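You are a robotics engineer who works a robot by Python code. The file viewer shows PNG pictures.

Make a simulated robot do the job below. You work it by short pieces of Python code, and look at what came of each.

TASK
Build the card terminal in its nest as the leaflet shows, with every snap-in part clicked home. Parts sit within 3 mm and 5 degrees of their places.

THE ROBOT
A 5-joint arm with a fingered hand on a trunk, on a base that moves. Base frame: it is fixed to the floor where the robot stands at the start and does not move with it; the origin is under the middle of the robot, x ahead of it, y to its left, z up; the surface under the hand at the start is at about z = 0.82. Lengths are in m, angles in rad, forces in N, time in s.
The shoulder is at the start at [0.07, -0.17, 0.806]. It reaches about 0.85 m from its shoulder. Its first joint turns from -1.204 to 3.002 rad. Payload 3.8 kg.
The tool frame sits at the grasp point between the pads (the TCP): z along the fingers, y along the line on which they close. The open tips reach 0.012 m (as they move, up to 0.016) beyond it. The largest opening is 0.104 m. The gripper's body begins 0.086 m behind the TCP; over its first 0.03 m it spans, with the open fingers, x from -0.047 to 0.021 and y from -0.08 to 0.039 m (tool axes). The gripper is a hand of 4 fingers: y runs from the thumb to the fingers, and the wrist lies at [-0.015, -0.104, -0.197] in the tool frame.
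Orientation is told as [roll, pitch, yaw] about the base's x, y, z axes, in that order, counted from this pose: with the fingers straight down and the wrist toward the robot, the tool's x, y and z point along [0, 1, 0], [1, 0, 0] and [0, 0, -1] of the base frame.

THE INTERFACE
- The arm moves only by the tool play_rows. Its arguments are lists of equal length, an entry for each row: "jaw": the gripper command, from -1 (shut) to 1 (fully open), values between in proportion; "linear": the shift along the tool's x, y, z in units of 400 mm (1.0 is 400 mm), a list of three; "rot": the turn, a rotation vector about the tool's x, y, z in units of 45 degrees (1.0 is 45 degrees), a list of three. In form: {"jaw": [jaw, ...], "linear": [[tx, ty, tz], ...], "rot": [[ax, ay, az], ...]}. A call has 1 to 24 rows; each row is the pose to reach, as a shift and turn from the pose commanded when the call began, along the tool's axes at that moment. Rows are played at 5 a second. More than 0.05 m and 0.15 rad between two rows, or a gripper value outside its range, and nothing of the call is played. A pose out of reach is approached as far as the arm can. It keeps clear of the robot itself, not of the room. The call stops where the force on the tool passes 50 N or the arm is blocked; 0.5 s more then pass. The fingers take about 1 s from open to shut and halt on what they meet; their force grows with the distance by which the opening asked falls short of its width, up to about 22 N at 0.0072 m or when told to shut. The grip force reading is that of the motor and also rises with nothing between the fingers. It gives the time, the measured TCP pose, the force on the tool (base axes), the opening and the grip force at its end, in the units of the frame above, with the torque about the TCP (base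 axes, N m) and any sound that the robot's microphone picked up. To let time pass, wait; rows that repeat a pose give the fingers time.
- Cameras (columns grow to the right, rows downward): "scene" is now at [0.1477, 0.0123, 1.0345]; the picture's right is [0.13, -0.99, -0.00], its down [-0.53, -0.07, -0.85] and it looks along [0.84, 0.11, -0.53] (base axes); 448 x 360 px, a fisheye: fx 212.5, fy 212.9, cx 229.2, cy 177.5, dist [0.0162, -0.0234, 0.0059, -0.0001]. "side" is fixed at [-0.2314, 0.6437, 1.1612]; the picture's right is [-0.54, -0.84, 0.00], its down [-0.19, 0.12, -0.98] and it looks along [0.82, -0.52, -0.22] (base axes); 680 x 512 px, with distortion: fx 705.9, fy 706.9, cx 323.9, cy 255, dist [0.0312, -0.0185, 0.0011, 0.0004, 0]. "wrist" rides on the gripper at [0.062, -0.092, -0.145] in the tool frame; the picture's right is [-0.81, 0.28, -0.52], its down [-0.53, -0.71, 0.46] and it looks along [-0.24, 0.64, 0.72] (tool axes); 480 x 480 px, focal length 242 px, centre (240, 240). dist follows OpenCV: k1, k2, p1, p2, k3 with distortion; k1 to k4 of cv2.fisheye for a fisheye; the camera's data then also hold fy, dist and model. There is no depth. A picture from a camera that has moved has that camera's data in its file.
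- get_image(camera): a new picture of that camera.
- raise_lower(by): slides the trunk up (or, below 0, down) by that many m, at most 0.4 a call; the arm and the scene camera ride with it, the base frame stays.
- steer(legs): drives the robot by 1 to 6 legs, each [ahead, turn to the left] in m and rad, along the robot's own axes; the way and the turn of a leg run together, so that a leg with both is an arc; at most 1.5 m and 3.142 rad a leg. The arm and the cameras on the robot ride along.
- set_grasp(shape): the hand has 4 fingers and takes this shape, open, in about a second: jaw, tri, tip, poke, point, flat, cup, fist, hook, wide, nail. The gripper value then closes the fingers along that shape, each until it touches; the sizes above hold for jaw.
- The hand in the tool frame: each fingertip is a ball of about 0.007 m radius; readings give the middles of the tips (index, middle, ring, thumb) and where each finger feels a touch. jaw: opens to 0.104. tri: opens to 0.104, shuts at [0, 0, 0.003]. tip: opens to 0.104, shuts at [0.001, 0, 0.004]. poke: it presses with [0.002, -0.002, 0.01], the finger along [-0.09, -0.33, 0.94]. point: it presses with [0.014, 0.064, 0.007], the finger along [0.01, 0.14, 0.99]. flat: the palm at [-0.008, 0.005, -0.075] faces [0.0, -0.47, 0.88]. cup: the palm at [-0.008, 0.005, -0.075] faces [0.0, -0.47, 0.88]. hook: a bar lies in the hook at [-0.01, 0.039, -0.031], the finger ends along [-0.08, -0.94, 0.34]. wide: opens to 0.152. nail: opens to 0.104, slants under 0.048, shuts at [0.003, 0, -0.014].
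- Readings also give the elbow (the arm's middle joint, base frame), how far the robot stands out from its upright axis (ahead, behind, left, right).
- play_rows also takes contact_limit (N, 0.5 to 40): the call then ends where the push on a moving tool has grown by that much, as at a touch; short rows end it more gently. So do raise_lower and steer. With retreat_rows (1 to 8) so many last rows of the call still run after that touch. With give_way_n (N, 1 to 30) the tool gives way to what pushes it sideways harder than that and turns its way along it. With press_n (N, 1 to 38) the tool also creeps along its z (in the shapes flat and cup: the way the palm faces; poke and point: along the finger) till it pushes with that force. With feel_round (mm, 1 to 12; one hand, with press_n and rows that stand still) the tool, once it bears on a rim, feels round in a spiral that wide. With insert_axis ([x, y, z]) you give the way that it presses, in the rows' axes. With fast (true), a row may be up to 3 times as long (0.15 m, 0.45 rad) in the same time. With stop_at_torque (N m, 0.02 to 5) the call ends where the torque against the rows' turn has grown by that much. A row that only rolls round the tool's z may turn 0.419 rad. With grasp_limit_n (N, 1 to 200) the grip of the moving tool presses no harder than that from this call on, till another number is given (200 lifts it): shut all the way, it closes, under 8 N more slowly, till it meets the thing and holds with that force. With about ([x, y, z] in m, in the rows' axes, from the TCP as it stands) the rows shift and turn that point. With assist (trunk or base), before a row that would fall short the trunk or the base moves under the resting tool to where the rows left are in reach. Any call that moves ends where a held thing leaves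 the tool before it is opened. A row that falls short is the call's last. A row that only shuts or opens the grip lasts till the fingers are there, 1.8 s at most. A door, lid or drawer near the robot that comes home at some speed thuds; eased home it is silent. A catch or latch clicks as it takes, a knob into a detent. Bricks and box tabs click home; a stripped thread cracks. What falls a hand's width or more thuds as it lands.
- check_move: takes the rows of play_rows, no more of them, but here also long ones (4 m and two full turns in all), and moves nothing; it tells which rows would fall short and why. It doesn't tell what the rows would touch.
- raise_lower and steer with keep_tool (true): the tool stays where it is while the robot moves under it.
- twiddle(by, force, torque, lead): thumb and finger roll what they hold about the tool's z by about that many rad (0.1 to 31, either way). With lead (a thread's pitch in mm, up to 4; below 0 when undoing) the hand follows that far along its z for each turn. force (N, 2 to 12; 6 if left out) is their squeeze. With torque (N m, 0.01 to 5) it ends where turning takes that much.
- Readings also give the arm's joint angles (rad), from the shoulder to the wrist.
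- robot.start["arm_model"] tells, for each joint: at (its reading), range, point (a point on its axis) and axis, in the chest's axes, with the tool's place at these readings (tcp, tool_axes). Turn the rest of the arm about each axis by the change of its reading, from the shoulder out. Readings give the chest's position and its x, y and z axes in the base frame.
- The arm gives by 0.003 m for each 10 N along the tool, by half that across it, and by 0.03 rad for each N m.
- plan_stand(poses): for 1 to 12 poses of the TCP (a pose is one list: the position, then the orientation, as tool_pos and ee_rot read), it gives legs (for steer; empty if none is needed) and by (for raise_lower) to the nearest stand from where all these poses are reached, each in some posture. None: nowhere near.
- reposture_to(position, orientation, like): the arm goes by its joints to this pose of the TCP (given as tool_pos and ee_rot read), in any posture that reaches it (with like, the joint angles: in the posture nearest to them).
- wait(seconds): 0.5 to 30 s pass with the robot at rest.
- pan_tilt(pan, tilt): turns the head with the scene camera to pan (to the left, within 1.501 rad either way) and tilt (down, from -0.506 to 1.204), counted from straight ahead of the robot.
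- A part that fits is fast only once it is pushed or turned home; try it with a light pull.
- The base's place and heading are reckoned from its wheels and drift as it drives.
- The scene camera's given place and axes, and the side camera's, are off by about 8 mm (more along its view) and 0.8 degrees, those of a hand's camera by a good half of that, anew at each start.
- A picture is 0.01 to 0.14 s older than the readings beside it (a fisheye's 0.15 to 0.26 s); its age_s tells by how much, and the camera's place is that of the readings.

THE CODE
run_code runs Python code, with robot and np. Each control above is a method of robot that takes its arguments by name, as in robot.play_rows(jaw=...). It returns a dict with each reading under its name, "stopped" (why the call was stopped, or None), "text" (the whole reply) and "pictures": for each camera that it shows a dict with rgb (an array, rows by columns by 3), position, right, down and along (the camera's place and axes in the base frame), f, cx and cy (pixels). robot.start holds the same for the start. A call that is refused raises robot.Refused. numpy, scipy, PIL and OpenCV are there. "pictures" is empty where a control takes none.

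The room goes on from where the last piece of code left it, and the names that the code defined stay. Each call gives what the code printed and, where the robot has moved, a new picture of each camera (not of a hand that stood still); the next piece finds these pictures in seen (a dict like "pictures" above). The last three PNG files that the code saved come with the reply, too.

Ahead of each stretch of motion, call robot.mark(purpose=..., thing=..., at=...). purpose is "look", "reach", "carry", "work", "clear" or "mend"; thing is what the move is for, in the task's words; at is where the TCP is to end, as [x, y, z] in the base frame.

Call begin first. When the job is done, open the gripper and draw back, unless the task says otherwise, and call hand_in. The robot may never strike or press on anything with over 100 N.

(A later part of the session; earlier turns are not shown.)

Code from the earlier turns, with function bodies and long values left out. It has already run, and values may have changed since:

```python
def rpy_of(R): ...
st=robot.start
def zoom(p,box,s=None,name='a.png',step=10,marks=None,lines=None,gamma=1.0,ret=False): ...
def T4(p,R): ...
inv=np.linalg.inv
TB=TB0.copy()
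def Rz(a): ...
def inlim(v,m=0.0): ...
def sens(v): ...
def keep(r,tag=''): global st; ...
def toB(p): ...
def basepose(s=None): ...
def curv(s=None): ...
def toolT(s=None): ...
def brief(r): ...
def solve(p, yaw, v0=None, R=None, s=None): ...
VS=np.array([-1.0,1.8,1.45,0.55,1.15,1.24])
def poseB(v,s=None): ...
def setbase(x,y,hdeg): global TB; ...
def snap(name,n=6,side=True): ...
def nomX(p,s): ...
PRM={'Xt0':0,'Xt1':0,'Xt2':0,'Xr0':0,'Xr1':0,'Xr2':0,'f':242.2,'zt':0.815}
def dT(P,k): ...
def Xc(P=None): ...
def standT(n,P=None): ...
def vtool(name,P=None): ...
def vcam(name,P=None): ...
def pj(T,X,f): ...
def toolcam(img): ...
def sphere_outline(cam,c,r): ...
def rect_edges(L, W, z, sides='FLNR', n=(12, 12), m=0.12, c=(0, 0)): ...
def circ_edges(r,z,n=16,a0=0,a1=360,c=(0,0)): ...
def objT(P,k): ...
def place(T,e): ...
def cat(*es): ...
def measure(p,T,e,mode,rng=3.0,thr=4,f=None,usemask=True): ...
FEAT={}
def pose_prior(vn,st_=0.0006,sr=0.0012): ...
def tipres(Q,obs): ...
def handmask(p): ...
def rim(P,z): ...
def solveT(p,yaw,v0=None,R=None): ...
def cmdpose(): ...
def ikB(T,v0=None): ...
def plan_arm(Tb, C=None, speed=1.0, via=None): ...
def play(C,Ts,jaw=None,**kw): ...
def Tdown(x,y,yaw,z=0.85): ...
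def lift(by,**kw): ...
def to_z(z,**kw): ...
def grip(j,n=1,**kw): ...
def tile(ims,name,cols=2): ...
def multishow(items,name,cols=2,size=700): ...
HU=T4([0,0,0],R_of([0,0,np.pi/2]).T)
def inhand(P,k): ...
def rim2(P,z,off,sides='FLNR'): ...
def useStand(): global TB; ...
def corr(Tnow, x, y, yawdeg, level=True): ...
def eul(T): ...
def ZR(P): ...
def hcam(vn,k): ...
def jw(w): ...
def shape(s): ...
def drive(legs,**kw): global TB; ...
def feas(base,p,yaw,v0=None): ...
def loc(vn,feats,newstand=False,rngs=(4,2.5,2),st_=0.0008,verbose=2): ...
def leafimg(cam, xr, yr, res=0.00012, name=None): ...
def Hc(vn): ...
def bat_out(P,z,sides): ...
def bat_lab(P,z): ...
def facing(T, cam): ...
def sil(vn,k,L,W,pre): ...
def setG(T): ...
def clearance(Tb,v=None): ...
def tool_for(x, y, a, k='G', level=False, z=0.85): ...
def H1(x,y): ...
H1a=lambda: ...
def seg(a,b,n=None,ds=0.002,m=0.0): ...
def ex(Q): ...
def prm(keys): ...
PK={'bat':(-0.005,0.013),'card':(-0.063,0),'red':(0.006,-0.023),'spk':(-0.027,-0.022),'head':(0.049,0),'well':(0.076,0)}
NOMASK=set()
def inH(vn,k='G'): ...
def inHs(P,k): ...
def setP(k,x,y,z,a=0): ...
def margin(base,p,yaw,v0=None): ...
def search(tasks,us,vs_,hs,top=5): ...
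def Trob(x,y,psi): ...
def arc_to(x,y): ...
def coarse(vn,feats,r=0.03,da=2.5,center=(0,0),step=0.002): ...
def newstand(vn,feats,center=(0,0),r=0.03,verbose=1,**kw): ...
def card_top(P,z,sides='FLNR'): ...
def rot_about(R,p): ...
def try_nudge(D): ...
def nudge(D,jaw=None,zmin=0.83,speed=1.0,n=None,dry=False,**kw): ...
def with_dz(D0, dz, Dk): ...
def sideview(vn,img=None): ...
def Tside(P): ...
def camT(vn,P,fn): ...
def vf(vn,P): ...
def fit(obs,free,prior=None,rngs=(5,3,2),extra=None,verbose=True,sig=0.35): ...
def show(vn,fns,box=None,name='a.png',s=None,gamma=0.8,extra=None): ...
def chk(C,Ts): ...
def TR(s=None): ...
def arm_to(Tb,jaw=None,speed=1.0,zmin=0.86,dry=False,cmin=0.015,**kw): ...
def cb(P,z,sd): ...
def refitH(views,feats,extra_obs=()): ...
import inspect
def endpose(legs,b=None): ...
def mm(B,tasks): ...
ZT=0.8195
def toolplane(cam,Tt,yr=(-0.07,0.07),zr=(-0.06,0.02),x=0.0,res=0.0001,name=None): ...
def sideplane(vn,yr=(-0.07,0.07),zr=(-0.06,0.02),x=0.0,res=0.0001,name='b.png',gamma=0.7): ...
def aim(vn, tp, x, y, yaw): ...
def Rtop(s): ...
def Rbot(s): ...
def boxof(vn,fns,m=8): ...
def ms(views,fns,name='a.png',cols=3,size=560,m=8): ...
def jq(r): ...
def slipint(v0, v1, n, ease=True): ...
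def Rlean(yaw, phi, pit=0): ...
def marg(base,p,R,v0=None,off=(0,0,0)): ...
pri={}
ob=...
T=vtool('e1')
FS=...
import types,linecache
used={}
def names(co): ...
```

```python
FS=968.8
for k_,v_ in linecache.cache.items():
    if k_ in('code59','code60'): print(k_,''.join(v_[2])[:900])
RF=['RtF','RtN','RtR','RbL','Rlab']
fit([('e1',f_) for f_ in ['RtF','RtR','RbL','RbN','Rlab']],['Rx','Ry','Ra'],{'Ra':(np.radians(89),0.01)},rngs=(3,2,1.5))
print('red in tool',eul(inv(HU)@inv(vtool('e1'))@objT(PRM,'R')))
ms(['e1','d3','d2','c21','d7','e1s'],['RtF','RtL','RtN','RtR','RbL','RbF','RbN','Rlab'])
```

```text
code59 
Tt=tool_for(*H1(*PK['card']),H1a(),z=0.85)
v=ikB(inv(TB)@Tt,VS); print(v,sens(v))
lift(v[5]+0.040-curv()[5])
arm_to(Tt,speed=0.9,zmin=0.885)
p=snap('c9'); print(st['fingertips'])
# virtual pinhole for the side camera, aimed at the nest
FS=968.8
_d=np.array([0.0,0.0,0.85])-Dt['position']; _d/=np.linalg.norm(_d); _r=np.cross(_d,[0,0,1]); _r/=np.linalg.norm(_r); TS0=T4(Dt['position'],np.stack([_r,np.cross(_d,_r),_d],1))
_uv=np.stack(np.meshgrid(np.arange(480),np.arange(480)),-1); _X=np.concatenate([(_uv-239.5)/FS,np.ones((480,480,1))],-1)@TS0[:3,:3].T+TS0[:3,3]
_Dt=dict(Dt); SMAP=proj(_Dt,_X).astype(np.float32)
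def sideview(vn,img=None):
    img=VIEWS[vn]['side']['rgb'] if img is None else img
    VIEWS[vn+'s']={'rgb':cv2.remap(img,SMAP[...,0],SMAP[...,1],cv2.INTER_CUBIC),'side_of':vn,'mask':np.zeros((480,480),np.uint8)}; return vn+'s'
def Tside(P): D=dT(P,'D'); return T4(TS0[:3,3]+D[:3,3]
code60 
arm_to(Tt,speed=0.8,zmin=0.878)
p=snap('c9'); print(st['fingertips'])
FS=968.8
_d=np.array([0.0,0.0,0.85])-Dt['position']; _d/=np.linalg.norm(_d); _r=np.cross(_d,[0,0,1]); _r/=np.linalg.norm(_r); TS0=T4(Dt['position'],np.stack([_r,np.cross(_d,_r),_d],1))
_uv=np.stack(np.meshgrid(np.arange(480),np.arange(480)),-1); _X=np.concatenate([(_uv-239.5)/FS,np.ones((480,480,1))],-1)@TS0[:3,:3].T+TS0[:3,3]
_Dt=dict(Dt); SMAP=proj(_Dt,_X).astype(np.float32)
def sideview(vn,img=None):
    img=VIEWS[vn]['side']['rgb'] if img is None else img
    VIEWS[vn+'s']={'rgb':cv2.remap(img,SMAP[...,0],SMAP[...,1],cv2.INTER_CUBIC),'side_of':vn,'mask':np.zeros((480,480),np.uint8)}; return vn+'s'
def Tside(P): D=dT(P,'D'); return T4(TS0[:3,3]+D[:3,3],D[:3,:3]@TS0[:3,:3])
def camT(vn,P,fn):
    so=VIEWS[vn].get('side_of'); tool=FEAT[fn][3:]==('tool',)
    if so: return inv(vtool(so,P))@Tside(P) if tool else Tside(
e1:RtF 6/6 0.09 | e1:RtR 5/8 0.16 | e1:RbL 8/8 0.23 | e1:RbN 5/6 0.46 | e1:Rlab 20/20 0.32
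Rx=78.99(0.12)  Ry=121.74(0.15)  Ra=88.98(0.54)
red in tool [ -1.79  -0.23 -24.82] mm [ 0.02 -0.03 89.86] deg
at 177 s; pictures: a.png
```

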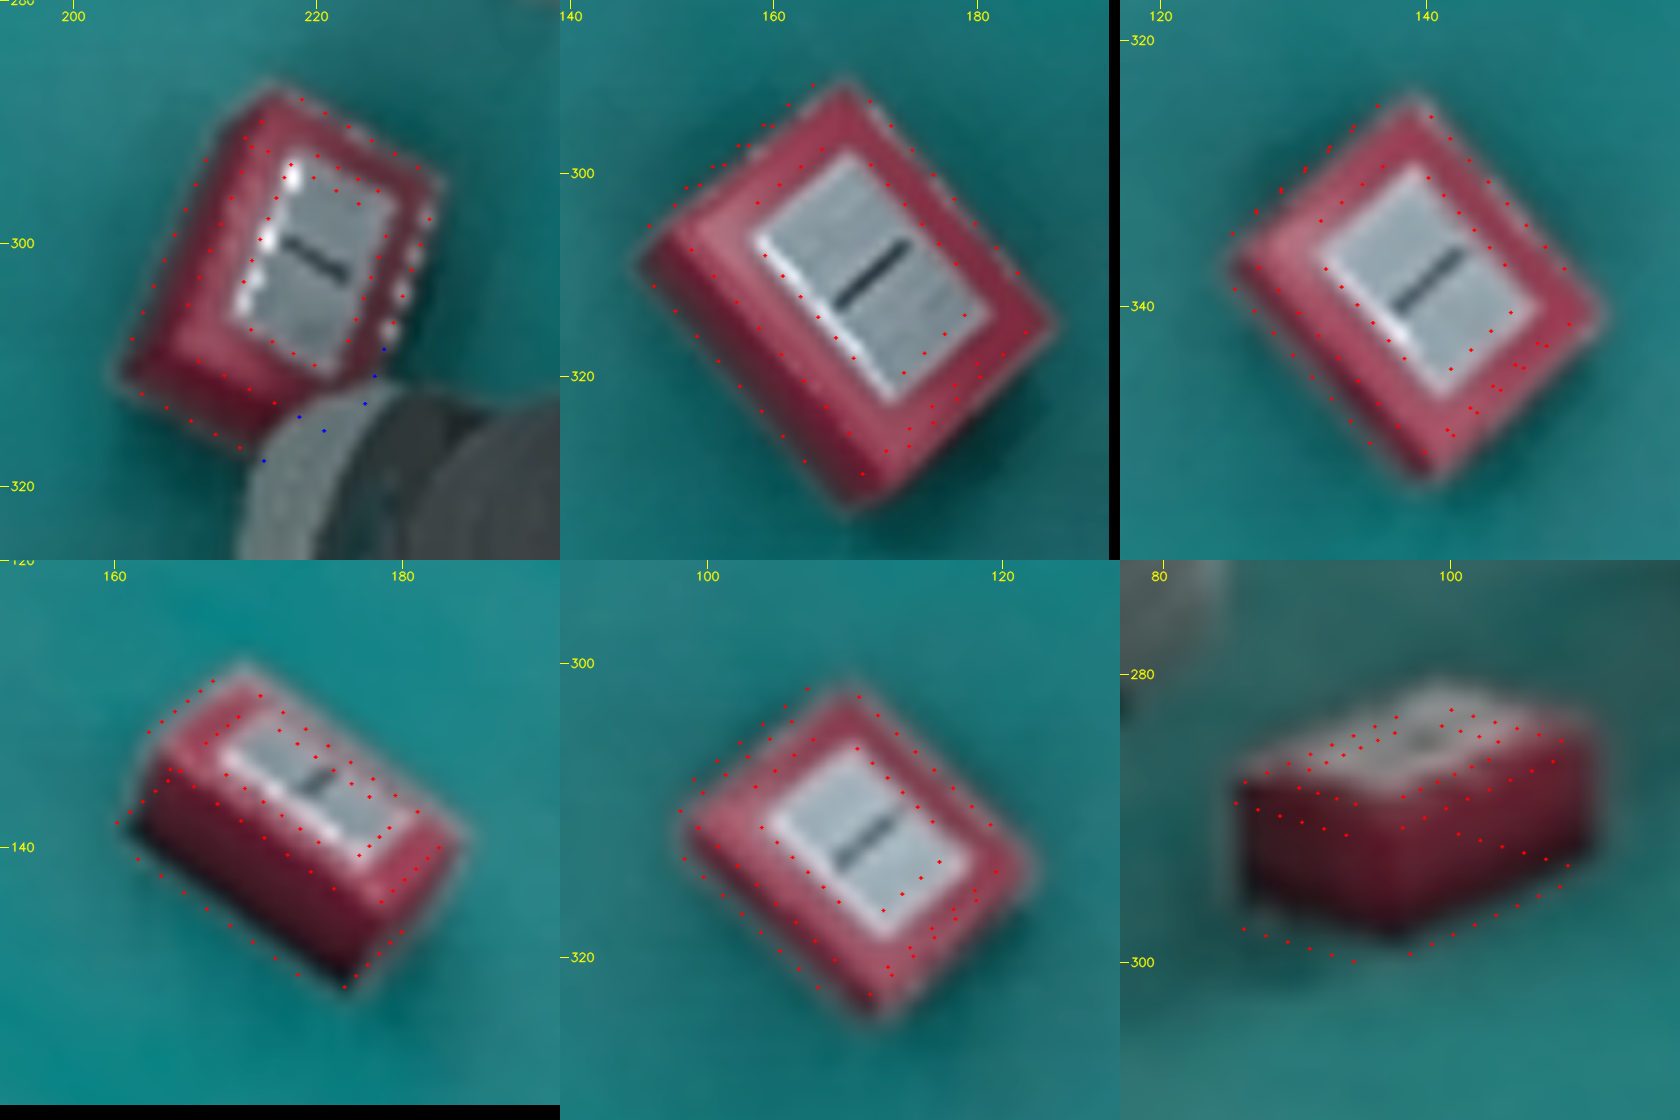

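```python
PRM['Rz']=0.8293; PRM['Ry']=0.1207
fit([(v_,'Rlab') for v_ in ['e1','d2','d3','c21','d7']]+[('e1','RtF'),('e1','RtR'),('d2','RtN'),('d2','RtF'),('d2','RtR')],['Rx','Ry','Rz','Ra','Rh'],{'Ra':(np.radians(89),0.01),'Rh':(0.0005,0.0004)},rngs=(2,1.5))
fit([('e1',f_) for f_ in ['RtF','RtR','Rlab']],['Rx','Ry'],{},rngs=(2,1.5))
print('red in tool',eul(inv(HU)@inv(vtool('e1'))@objT(PRM,'R')))
nudge(aim('e1',[0.0005,-0.0003,0.004],PRM['Rx'],PRM['Ry'],89))
lift(-0.028,contact_limit=3.5)
p=snap('e2'); sideview('e2'); print(st['fingertips'])
zoom(p,(190,240,280,330),10,'a.png',10); zoom(p['side'],(255,325,315,375),18,'b.png',10)
```

```text
e1:Rlab 20/20 0.32 | d2:Rlab 20/20 0.14 | d3:Rlab 20/20 0.21 | c21:Rlab 16/20 0.37 | d7:Rlab 20/20 0.54 | e1:RtF 6/6 0.30 | e1:RtR 5/8 0.08 | d2:RtN 6/6 0.37 | d2:RtF 6/6 0.20 | d2:RtR 8/8 0.25
Rx=78.51(0.12)  Ry=120.65(0.09)  Rz=829.81(0.35)  Ra=89.02(0.50)  Rh=-0.01(0.02)
e1:RtF 6/6 0.11 | e1:RtR 5/8 0.10 | e1:Rlab 20/20 0.18
Rx=78.47(0.13)  Ry=120.98(0.15)
red in tool [ -2.3   -1.   -23.31] mm [ 0.02 -0.03 89.9 ] deg
nudge mm [-1.8  -0.69 -3.62] chest off 1.0
t 177.2 stop None | tcp [ 80.9 122.2 847.8] rpy [ 0.    0.11 88.99] | F [-0.3, -0.2, -0.1] M [0.0, 0.0, -0.02] | w 0.0299 gf 0.1 | base [-468.9  316.4] 18.58 chest 1.1282
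   >> joints allow a turn about the tool's z of: [0.0, 0.0]
t 179.0 stop the force on the tool changed by as much as was asked; the commanded pose is now the measured one | tcp [ 80.3 122.8 832.5] rpy [-0.06  0.11 89.05] | F [-0.7, 0.5, 0.5] M [0.01, 0.0, 0.0] | w 0.0308 gf 0.1 | base [-468.9  316.5] 18.57 chest 1.1119
   >> touch: [-, -, -, [0.0032, -0.0261, 0.0116]]
   >> stopped: the force on the tool changed by as much as was asked; the commanded pose is now the measured one
[[0.0007, 0.0215, 0.0044], [-0.0093, -0.0038, -0.047], [-0.0249, -0.0067, -0.0552], [-0.0005, -0.0224, 0.0028]]
at 179 s; pictures: scene, wrist, side, a.png, b.png
```

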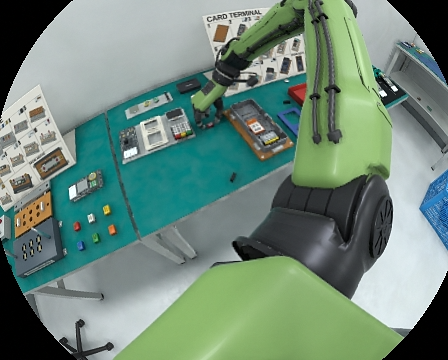

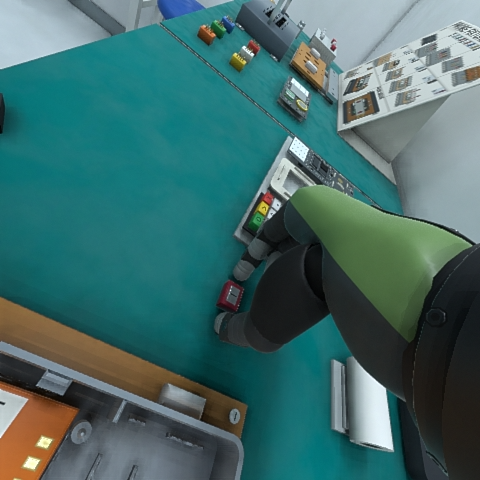

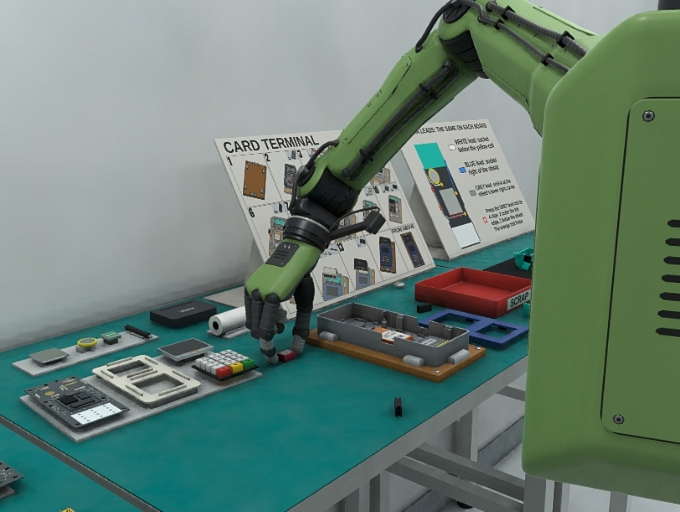

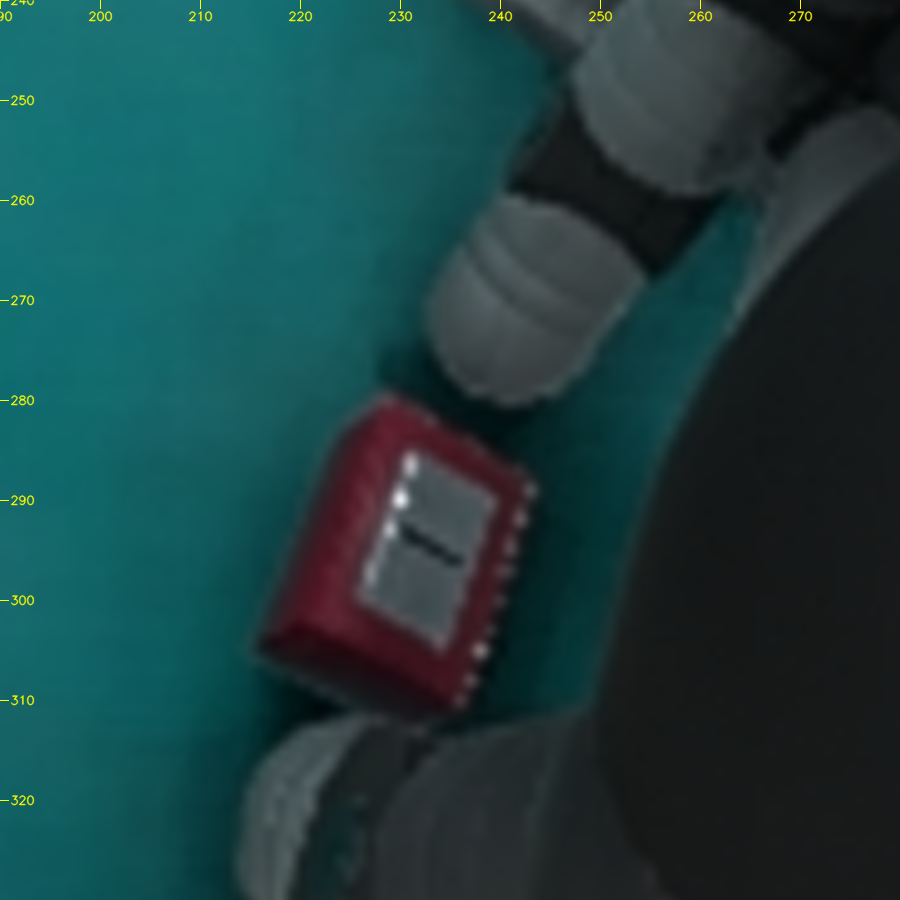

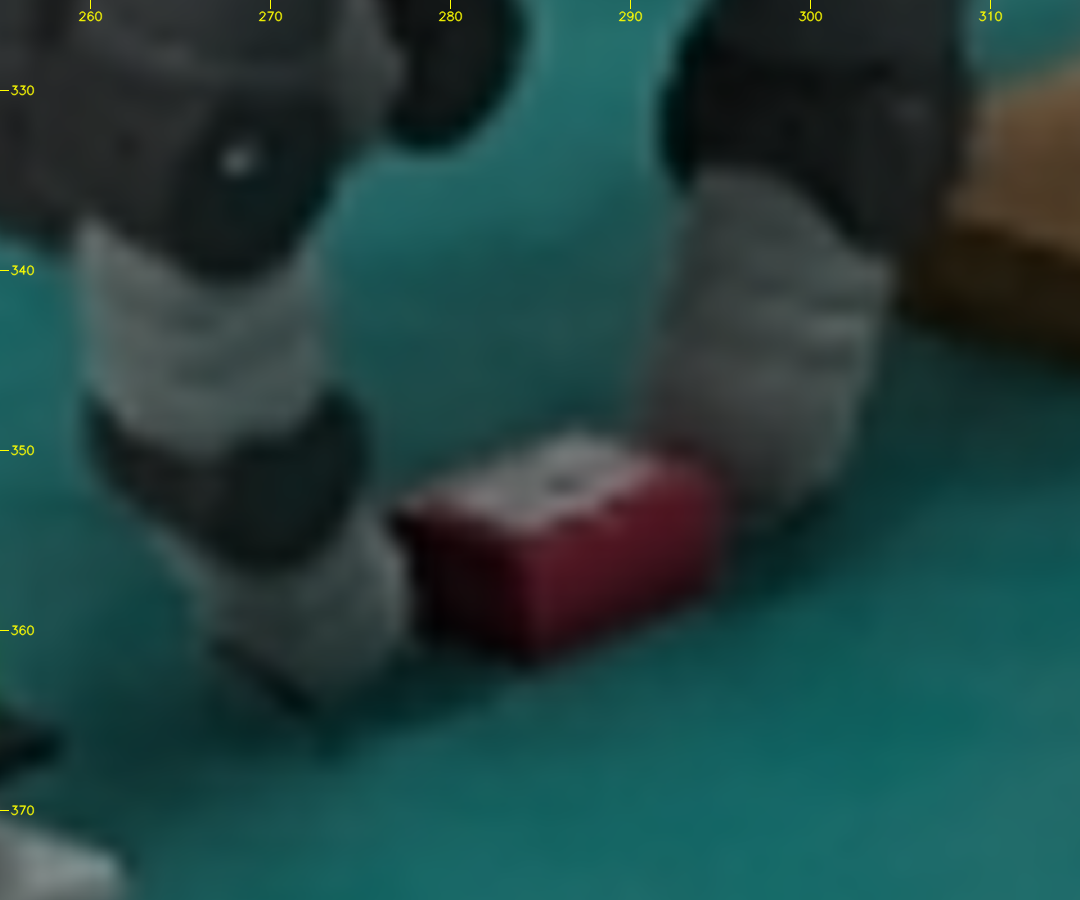

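```python
FEAT['GRlab']=(lambda P: place(inhand(P,'G'),rect_edges(P['Rl'],P['Rw'],0,'FLNR',(6,4),0.2)),(0,0.5,0.5),12,'tool'); NOMASK.add('GRlab')
for s_ in 'FLNR':
    FEAT['GRt'+s_]=((lambda s_: lambda P: place(inhand(P,'G'),rect_edges(P['RL'],P['RW'],0,s_,(8,6),0.15)))(s_),(0.7,-0.5,-0.3),10,'tool'); NOMASK.add('GRt'+s_)
    FEAT['GRb'+s_]=((lambda s_: lambda P: place(inhand(P,'G'),rect_edges(P['RL'],P['RW'],-0.009,s_,(8,6),0.15)))(s_),(0.6,-0.4,-0.3),8,'tool'); NOMASK.add('GRb'+s_)
setP('G',-0.001,-0.001,-0.0027,90)
fit([('e2',f_) for f_ in ['GRlab','GRbL']],['Gx','Gy','Ga'],{'Ga':(np.pi/2,0.02)},rngs=(3,2,1.5))
if abs(PRM['Gx']+0.0005)<0.002:
    grip(-1,grasp_limit_n=4)
    p=snap('e3'); sideview('e3')
    fit([('e3',f_) for f_ in ['GRlab','GRbL']],['Gx','Gy','Ga'],{'Ga':(np.pi/2,0.05)},rngs=(3,2,1.5))
    ms(['e2','e3','e3s'],['GRlab','GRbL','GRtR','GRtF'],m=16)
```

```text
e2:GRlab 20/20 0.16 | e2:GRbL 8/8 0.30
Gx=-1.68(0.12)  Gy=-1.41(0.18)  Ga=89.90(0.98)
t 180.3 stop None | tcp [ 80.2 122.9 832.6] rpy [ 0.    0.   89.05] | F [0.9, 0.0, 1.5] M [0.0, -0.01, 0.01] | w 0.0158 gf 3.8 | base [-468.8  316.5] 18.57 chest 1.1119
   >> mean force: [0.09, -0.14, 2.13]
   >> touch: [[0.001, 0.0125, 0.0056], -, -, [0.001, -0.0106, 0.0041]]
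   >> joints allow a turn about the tool's z of: [0.0, 0.0]
   tips [[-0.0004, 0.0149, 0.004], [-0.009, -0.003, -0.0505], [-0.0245, -0.0079, -0.0586], [-0.0004, -0.0149, 0.0034]]
e3:GRlab 20/20 0.12 | e3:GRbL 8/8 0.15
Gx=-1.25(0.11)  Gy=0.49(0.18)  Ga=89.87(1.48)
at 180 s; pictures: scene, wrist, side, a.png
```

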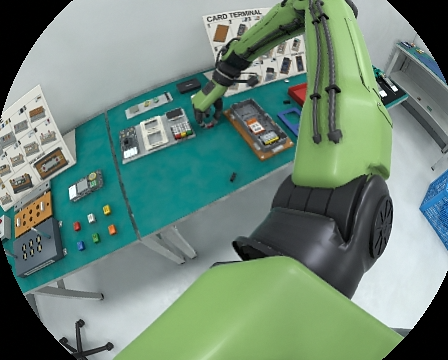

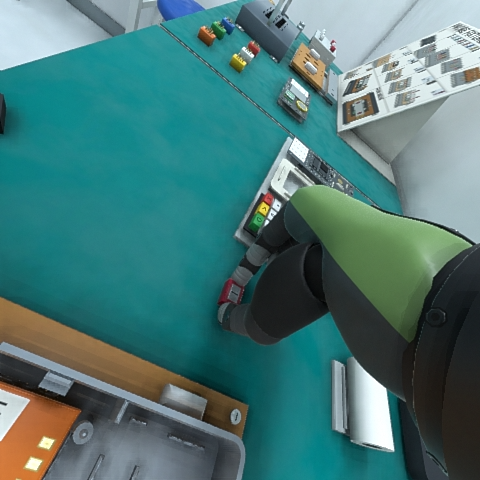

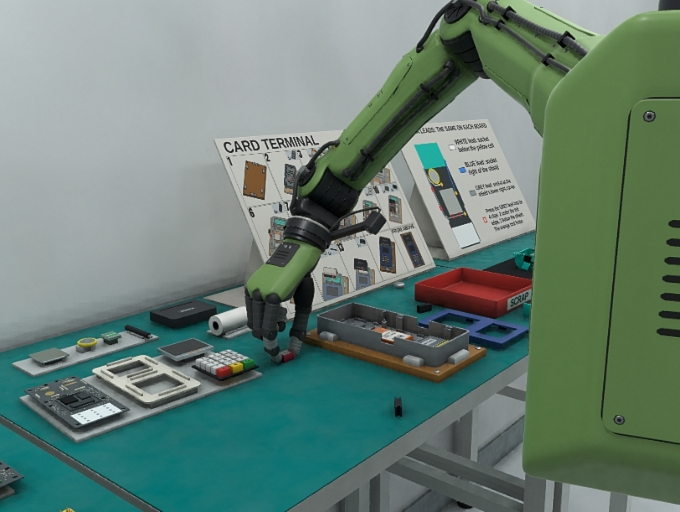

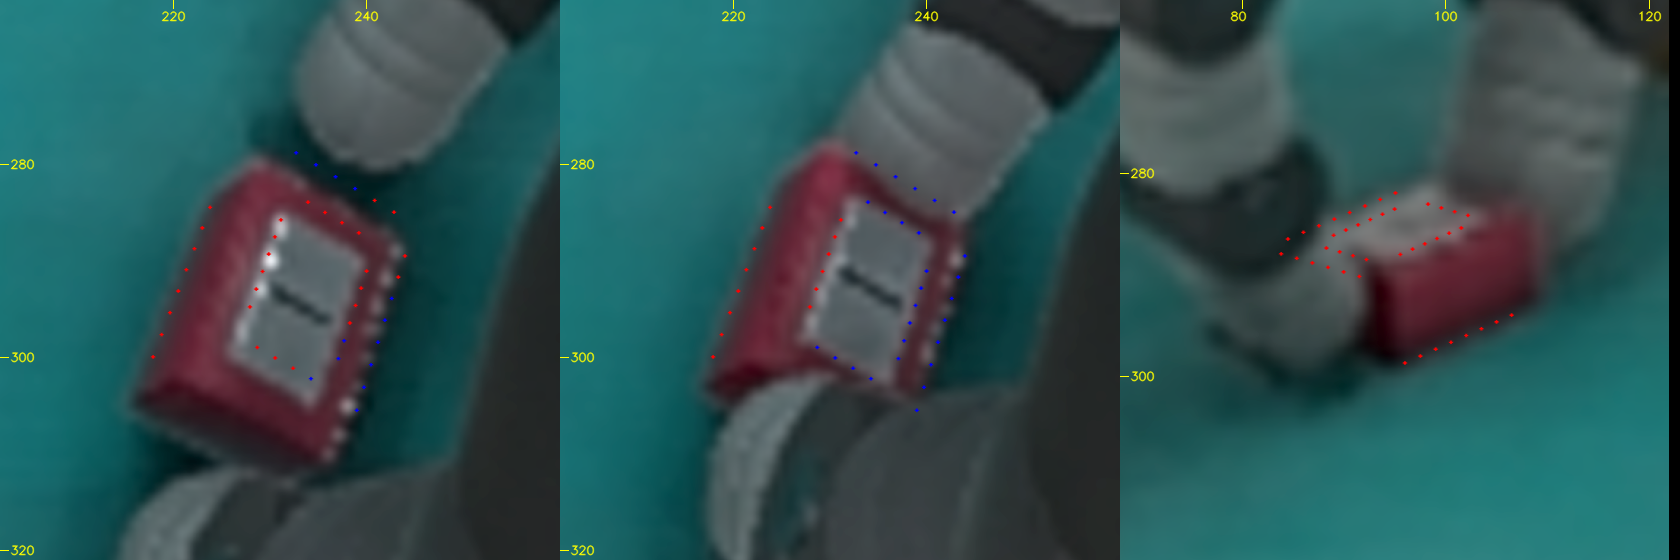

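```python
c=H1(*PK['red'])
robot.mark(purpose='carry',thing='red magnetic head',at=toB([c[0],c[1],0.848]))
def vgoal(Tb):
    vc=ikB(cmdpose()); vt=ikB(inv(TB)@Tb,vc)
    if vt is None or not inlim(np.r_[vt[:5],1.0],0.0) or np.abs(vt[:5]-vc[:5]).max()>2.2: vt=ikB(inv(TB)@Tb,VS)
    return vc,vt
def part_way(Tb,a):
    vc,vt=vgoal(Tb); v=vc+(vt-vc)*a; v[5]=vc[5]; return TB@poseB(v)
Tg=tool_for(c[0],c[1],H1a(),z=0.85); print(np.degrees(rpy_of(Tg[:3,:3])))
for a in (0.2,0.4,0.5,0.6,0.8,1): Tm=part_way(Tg,a); print(a,(Tm[:3,3]*1000).round(),np.degrees(rpy_of(Tm[:3,:3])).round(1))
lift(0.10)
p=snap('e4'); sideview('e4')
fit([('e4',f_) for f_ in ['GRlab','GRbL']],['Gx','Gy','Ga'],{'Ga':(np.pi/2,0.05)},rngs=(3,2,1.5))
ms(['e3','e4','e4s'],['GRlab','GRbL','GRtR','GRtF'],m=16)
```

```text
[ 0.      0.     -0.0502]
0.2 [ 82.  99. 791.] [-0.7 -0.6 71.8]
0.4 [ 78.  72. 753.] [-0.6 -1.2 54.1]
0.5 [ 72.  57. 735.] [-0.3 -1.3 45.1]
0.6 [ 64.  41. 717.] [-0.  -1.2 36.1]
0.8 [ 40.   8. 684.] [ 0.3 -0.8 18. ]
1 [  5. -25. 656.] [-0.  -0.  -0.1]
t 182.0 stop None | tcp [ 79.7 122.9 931.3] rpy [ 0.    0.   89.05] | F [0.7, -0.2, 0.2] M [0.0, 0.0, 0.01] | w 0.0145 gf 3.4 | base [-468.9  316.4] 18.57 chest 1.212
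   >> touch: [[0.0, 0.011, 0.0038], -, -, [0.0005, -0.0091, 0.0032]]
e4:GRlab 20/20 0.21 | e4:GRbL 8/8 0.75
Gx=-1.50(0.13)  Gy=0.40(0.20)  Ga=89.93(1.71)
at 182 s; pictures: scene, wrist, side, a.png
```

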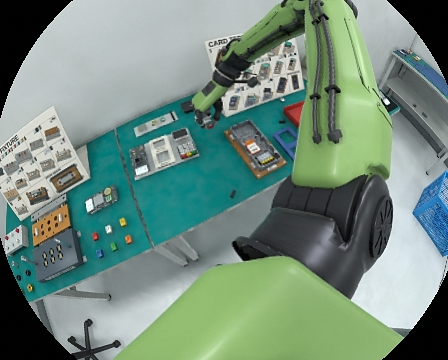

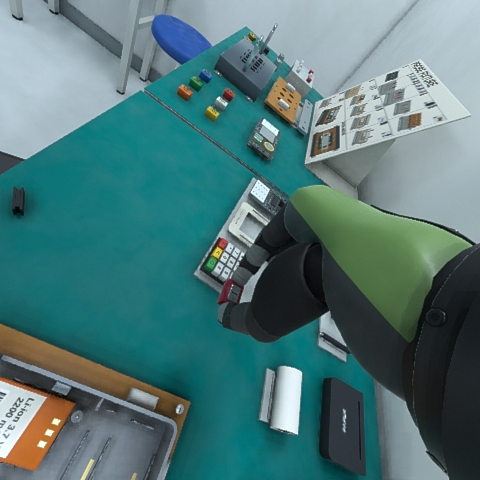

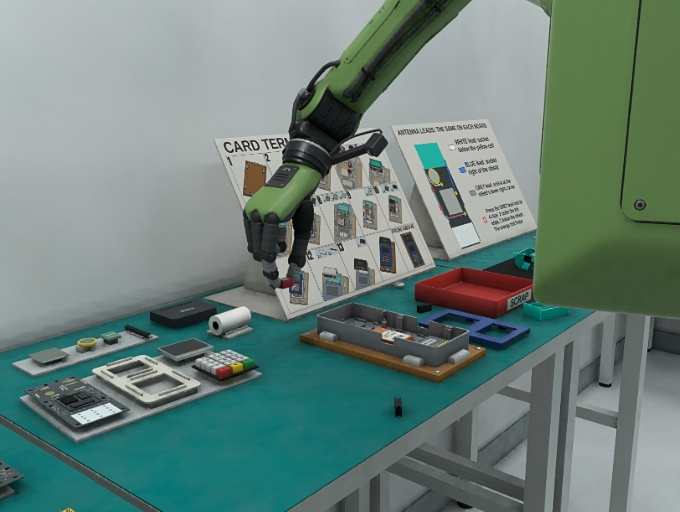

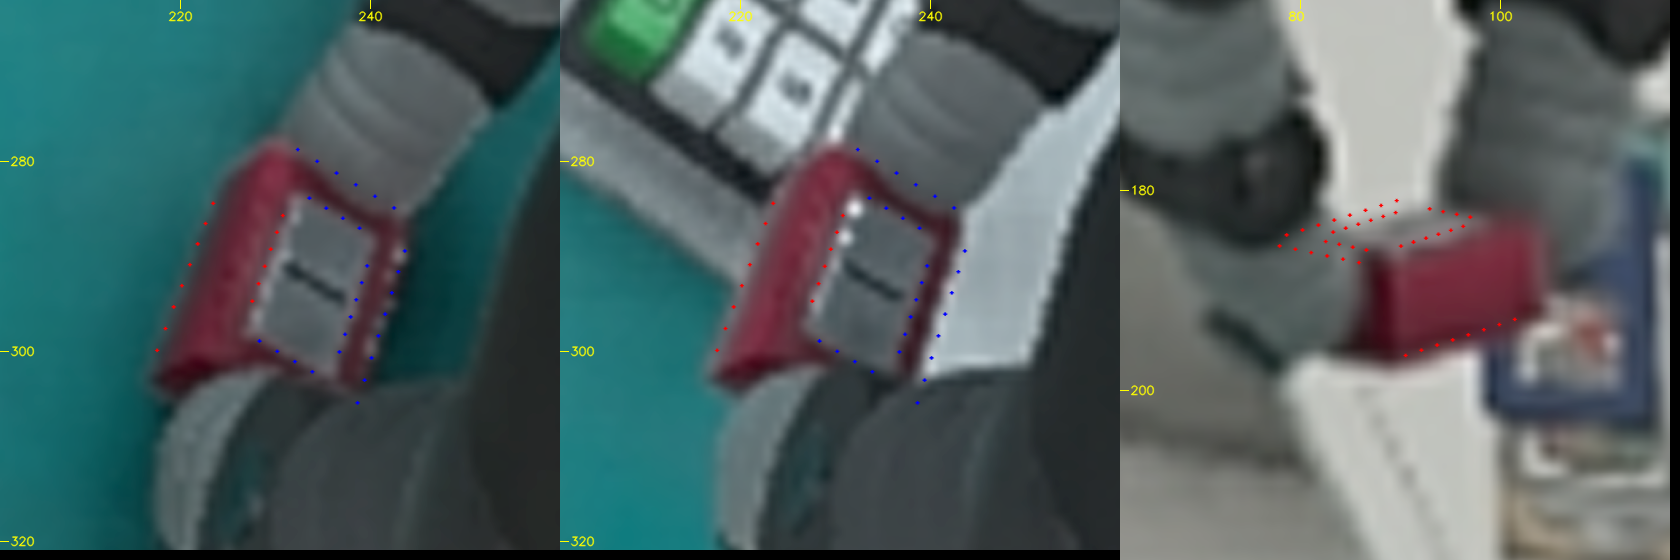

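```python
Tm=part_way(Tg,0.3)
arm_to(Tm,speed=0.5,zmin=0.866)
p=snap('e5'); sideview('e5')
fit([('e5',f_) for f_ in ['GRlab']],['Gx','Gy','Ga'],{'Ga':(np.pi/2,0.05)},rngs=(3,2,1.5))
ms(['e4','e5','e5s'],['GRlab','GRbL','GRtR','GRtF'],m=16)
```

```text
rows 9 z min 0.8705 end 0.8705 v [-0.85  1.98  1.68  0.37  1.37  1.21] clear 0.120 leaflet
t 184.3 stop None | tcp [ 81.8  84.7 869.7] rpy [-0.97 -0.92 63.04] | F [0.2, 0.2, 0.0] M [-0.01, 0.0, 0.01] | w 0.0145 gf 4.3 | base [-468.9  316.4] 18.58 chest 1.2139
   >> touch: [[0.0006, 0.0113, 0.0029], -, -, [-0.0001, -0.009, 0.003]]
   >> joints allow a turn about the tool's z of: [0.0, 0.0]
e5:GRlab 20/20 0.13
Gx=-1.66(0.14)  Gy=0.25(0.19)  Ga=90.27(1.93)
at 184 s; pictures: scene, wrist, side, a.png
```

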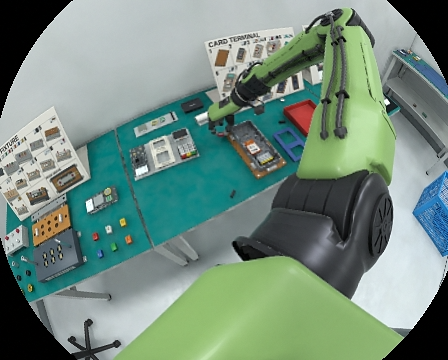

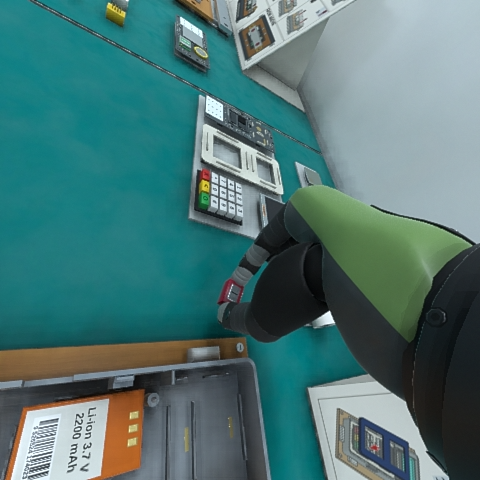

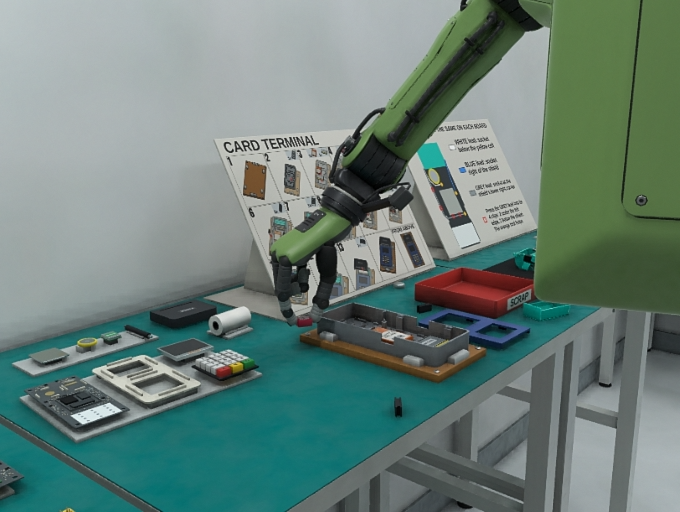

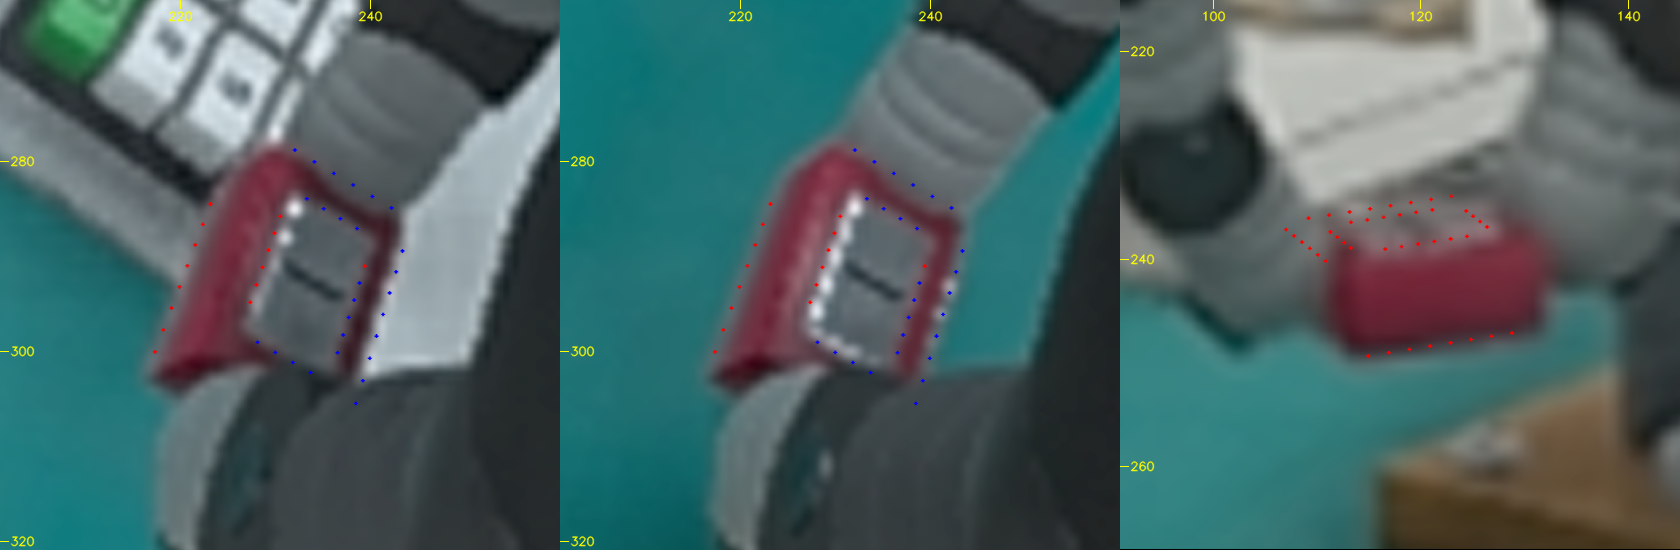

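```python
Tg=tool_for(c[0],c[1],H1a(),z=0.85)
zend=part_way(Tg,1)[2,3]; print(zend)
lift(0.875-zend)
arm_to(Tg,speed=0.5,zmin=0.870)
p=snap('e6'); sideview('e6')
HF=['rim1i','nL','nNb','sNL','sNR','sFL','C1top','B1lab']
loc('e6',HF,st_=0.0015,verbose=2)
fit([('e6',f_) for f_ in ['GRlab']],['Gx','Gy','Ga'],{'Ga':(np.pi/2,0.05)},rngs=(3,2,1.5))
inH('e6')
ms(['e5','e6','e6s'],['GRlab','GRbL','GRtR','GRtF'],m=16)
show('e6',HF+['pR','pS'],(100,170,340,480),'b.png',s=4);
```

```text
0.7552955170673412
t 186.2 stop None | tcp [ 81.9  85.2 989.1] rpy [-0.74 -0.92 63.09] | F [0.1, -0.6, -0.2] M [-0.04, -0.02, 0.0] | w 0.0145 gf 4.0 | base [-468.9  316.4] 18.58 chest 1.3314
   >> touch: [[-0.0009, 0.0105, 0.0046], -, -, [-0.0006, -0.0096, 0.0019]]
rows 21 z min 0.8739 end 0.8739 v [-0.94  1.5   1.86 -0.49  1.77  1.33] clear 0.110 leaflet
t 191.1 stop None | tcp [  5.5 -24.8 874.4] rpy [ 0.06  0.23 -0.33] | F [-0.6, 0.1, 0.3] M [0.01, -0.01, 0.01] | w 0.0145 gf 3.5 | base [-468.9  316.6] 18.58 chest 1.3336
   >> touch: [[-0.0006, 0.0109, 0.0038], -, -, [0.0007, -0.0087, 0.0024]]
   >> joints allow a turn about the tool's z of: [0.0, 0.0]
e6:rim1i 63/78 0.40 | e6:nL 28/30 0.25 | e6:nNb 0/20 0.00 | e6:sNL 7/10 0.63 | e6:sNR 0/10 0.00 | e6:sFL 10/10 1.10 | e6:C1top 56/56 0.51 | e6:B1lab 40/40 0.37
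e6.t0=1.08(0.06)  e6.t1=-2.53(0.07)  e6.t2=0.89(0.18)  e6.r0=0.06(0.08)  e6.r1=0.11(0.07)  e6.r2=0.17(0.04)
e6:GRlab 20/20 0.14
Gx=-1.65(0.15)  Gy=0.33(0.18)  Ga=89.48(1.94)
part in housing frame [  6.93 -25.29  43.11] mm [ 0.11  0.34 -0.5 ] deg
at 191 s; pictures: scene, wrist, side, a.png, b.png
```

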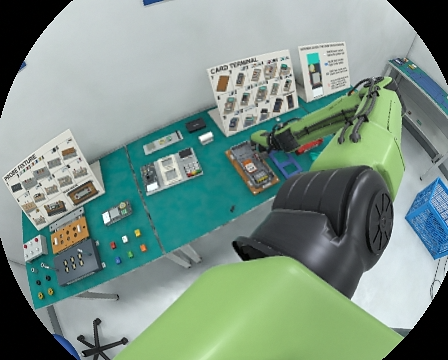

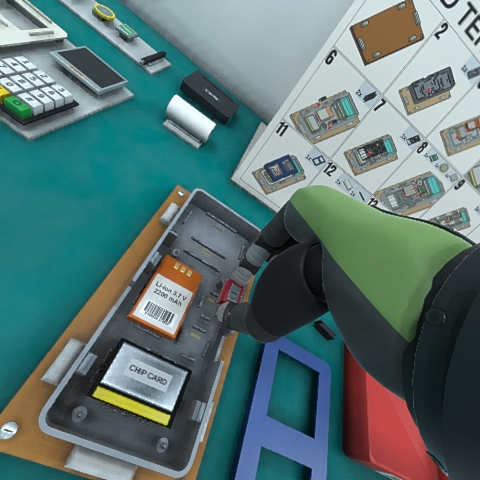

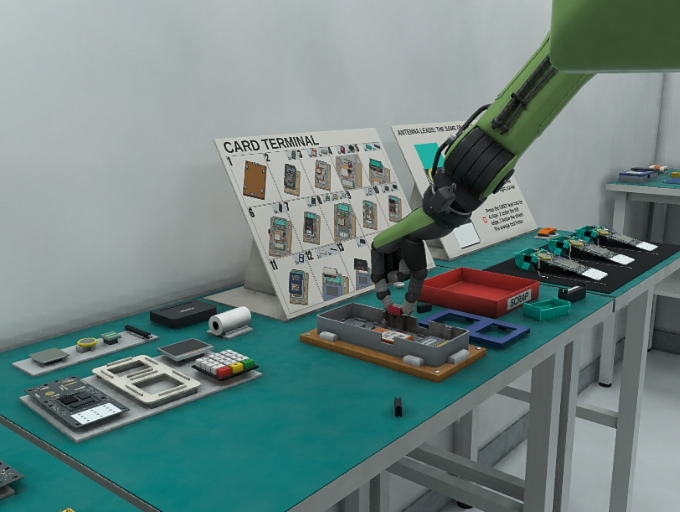

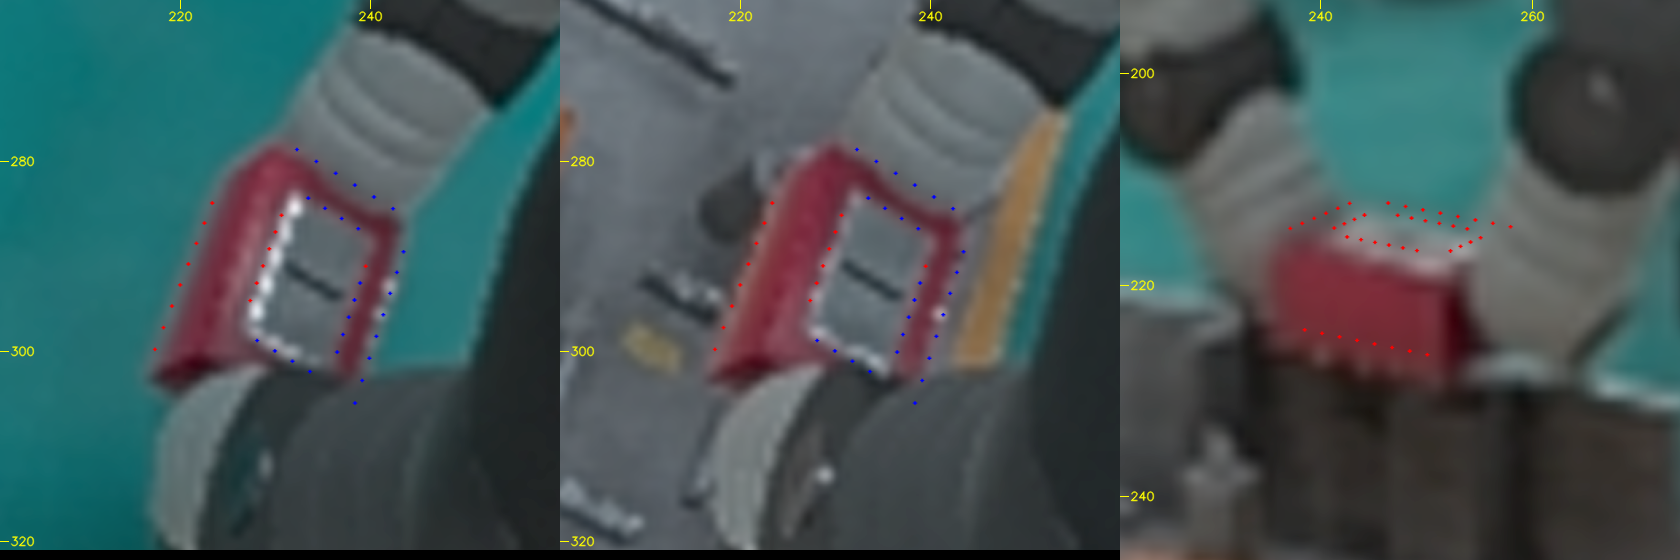

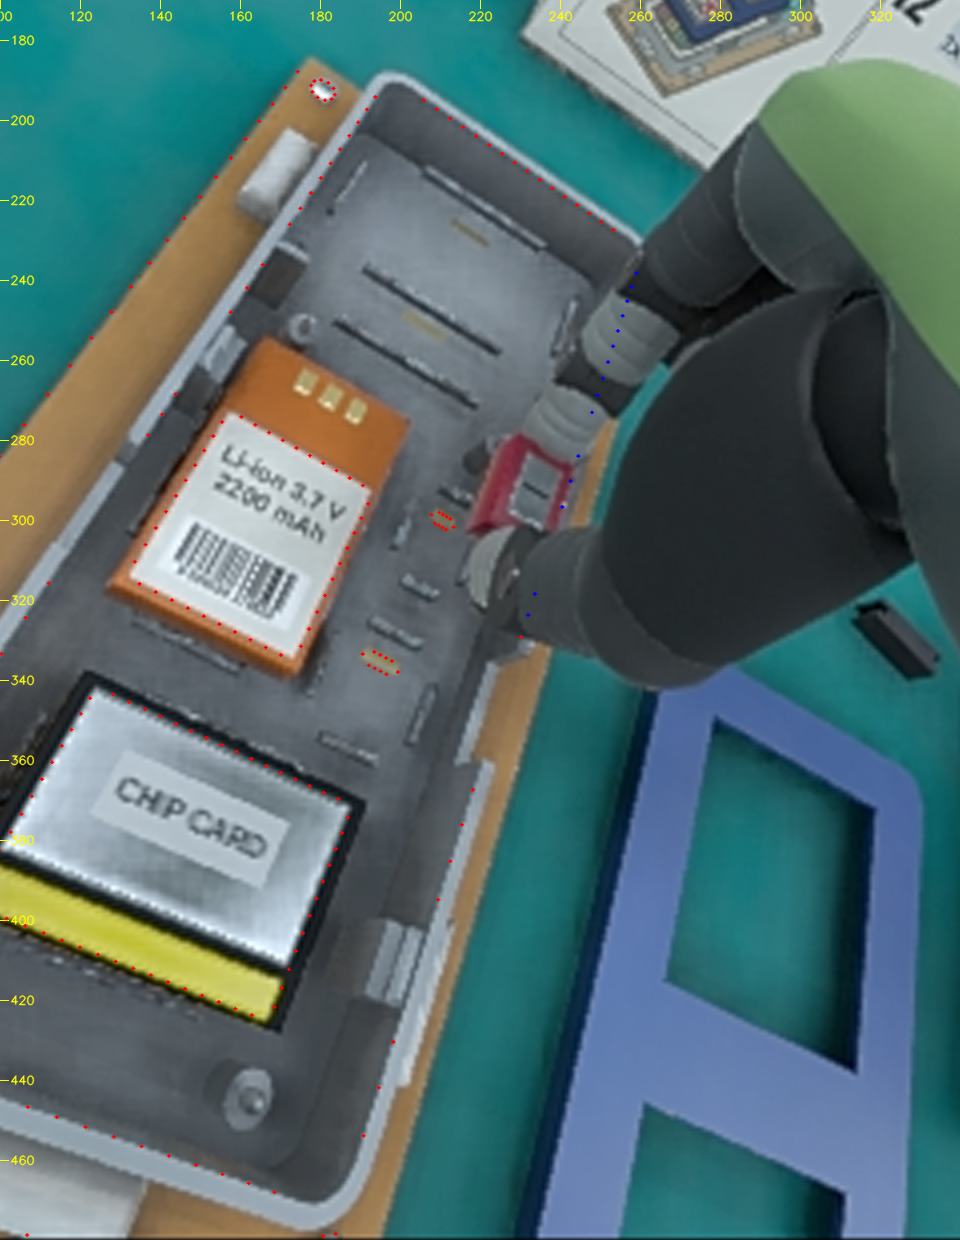

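```python
HF2=['rim1i','C1top','B1lab','pR','pS','pH','pW']
refitH(['e6'],['rim1i','nL','sNL','sFL','C1top','B1lab'] if False else ['rim1i','nL','sNL','sFL'])
loc('e6',HF2,st_=0.002,verbose=2)
setP('G',PRM['Gx'],PRM['Gy'],-0.0032,90)
fit([('e6','GRlab')],['Gx','Gy'],{},rngs=(2,1.5))
Tp=inH('e6')
nudge(corr(Tp,*H1(*PK['red']),H1a()))
to_z(0.8585,contact_limit=1.5)
p=snap('e7'); sideview('e7')
loc('e7',HF2,st_=0.002,verbose=2)
fit([('e7','GRlab')],['Gx','Gy'],{},rngs=(2,1.5)); Tp=inH('e7')
FEAT['tgtR']=(lambda P: place(T4([P['H1x'],P['H1y'],P['Nz']],Rz(P['H1a'])),rect_edges(0.020,0.014,0.0028,'FLNR',(8,6),0.05,PK['red'])),'any',5)
multishow([('e7',['GRlab','tgtR','pS'],(195,265,265,335)),('e7s',['GRlab','GRbL','rim1i'],(205,190,285,270))],'a.png',2,800)
```

```text
e6:rim1i 63/78 0.15 | e6:nL 28/30 0.10 | e6:sNL 7/10 0.31 | e6:sFL 7/10 0.56
H1x=-0.01(0.16)  H1y=-0.01(0.12)  H1a=-0.44(0.09)
e6:rim1i 63/78 0.23 | e6:C1top 56/56 0.55 | e6:B1lab 40/40 0.38 | e6:pR 9/10 0.22 | e6:pS 10/10 0.31 | e6:pH 4/10 1.87 | e6:pW 1/10 1.58
e6.t0=0.96(0.06)  e6.t1=-2.24(0.08)  e6.t2=0.42(0.16)  e6.r0=-0.01(0.08)  e6.r1=0.10(0.07)  e6.r2=0.03(0.05)
e6:GRlab 20/20 0.16
Gx=-1.44(0.15)  Gy=0.62(0.18)
part in housing frame [  7.24 -25.56  42.14] mm [0.05 0.33 0.14] deg
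nudge mm [-1.24  2.57  0.2 ] chest off -0.4
t 191.8 stop None | tcp [  2.9 -23.  875.3] rpy [ 0.   -0.29 -0.22] | F [0.0, -0.5, 0.4] M [0.01, 0.01, 0.04] | w 0.0145 gf 3.9 | base [-469.   316.5] 18.58 chest 1.3336
   >> touch: [[0.0, 0.0116, 0.0031], -, -, [0.0001, -0.0095, 0.0022]]
   >> joints allow a turn about the tool's z of: [0.0, 0.0]
t 193.4 stop None | tcp [  4.  -23.2 858. ] rpy [-0.17 -0.23 -0.39] | F [0.9, -1.1, -0.7] M [-0.03, 0.02, 0.0] | w 0.0145 gf 4.2 | base [-469.2  316.4] 18.57 chest 1.3163
   >> touch: [[-0.0001, 0.0109, 0.0042], -, -, [0.0002, -0.0096, 0.003]]
e7:rim1i 61/78 0.22 | e7:C1top 56/56 0.40 | e7:B1lab 40/40 0.40 | e7:pR 1/10 0.30 | e7:pS 10/10 0.25 | e7:pH 2/10 1.91 | e7:pW 4/10 1.39
e7.t0=0.98(0.04)  e7.t1=-0.84(0.07)  e7.t2=0.62(0.15)  e7.r0=-0.00(0.08)  e7.r1=0.07(0.07)  e7.r2=0.07(0.05)
e7:GRlab 20/20 0.15
Gx=-1.39(0.15)  Gy=0.60(0.19)
part in housing frame [  5.81 -22.57  25.94] mm [-0.17 -0.15  0.12] deg
at 193 s; pictures: scene, wrist, side, a.png
```

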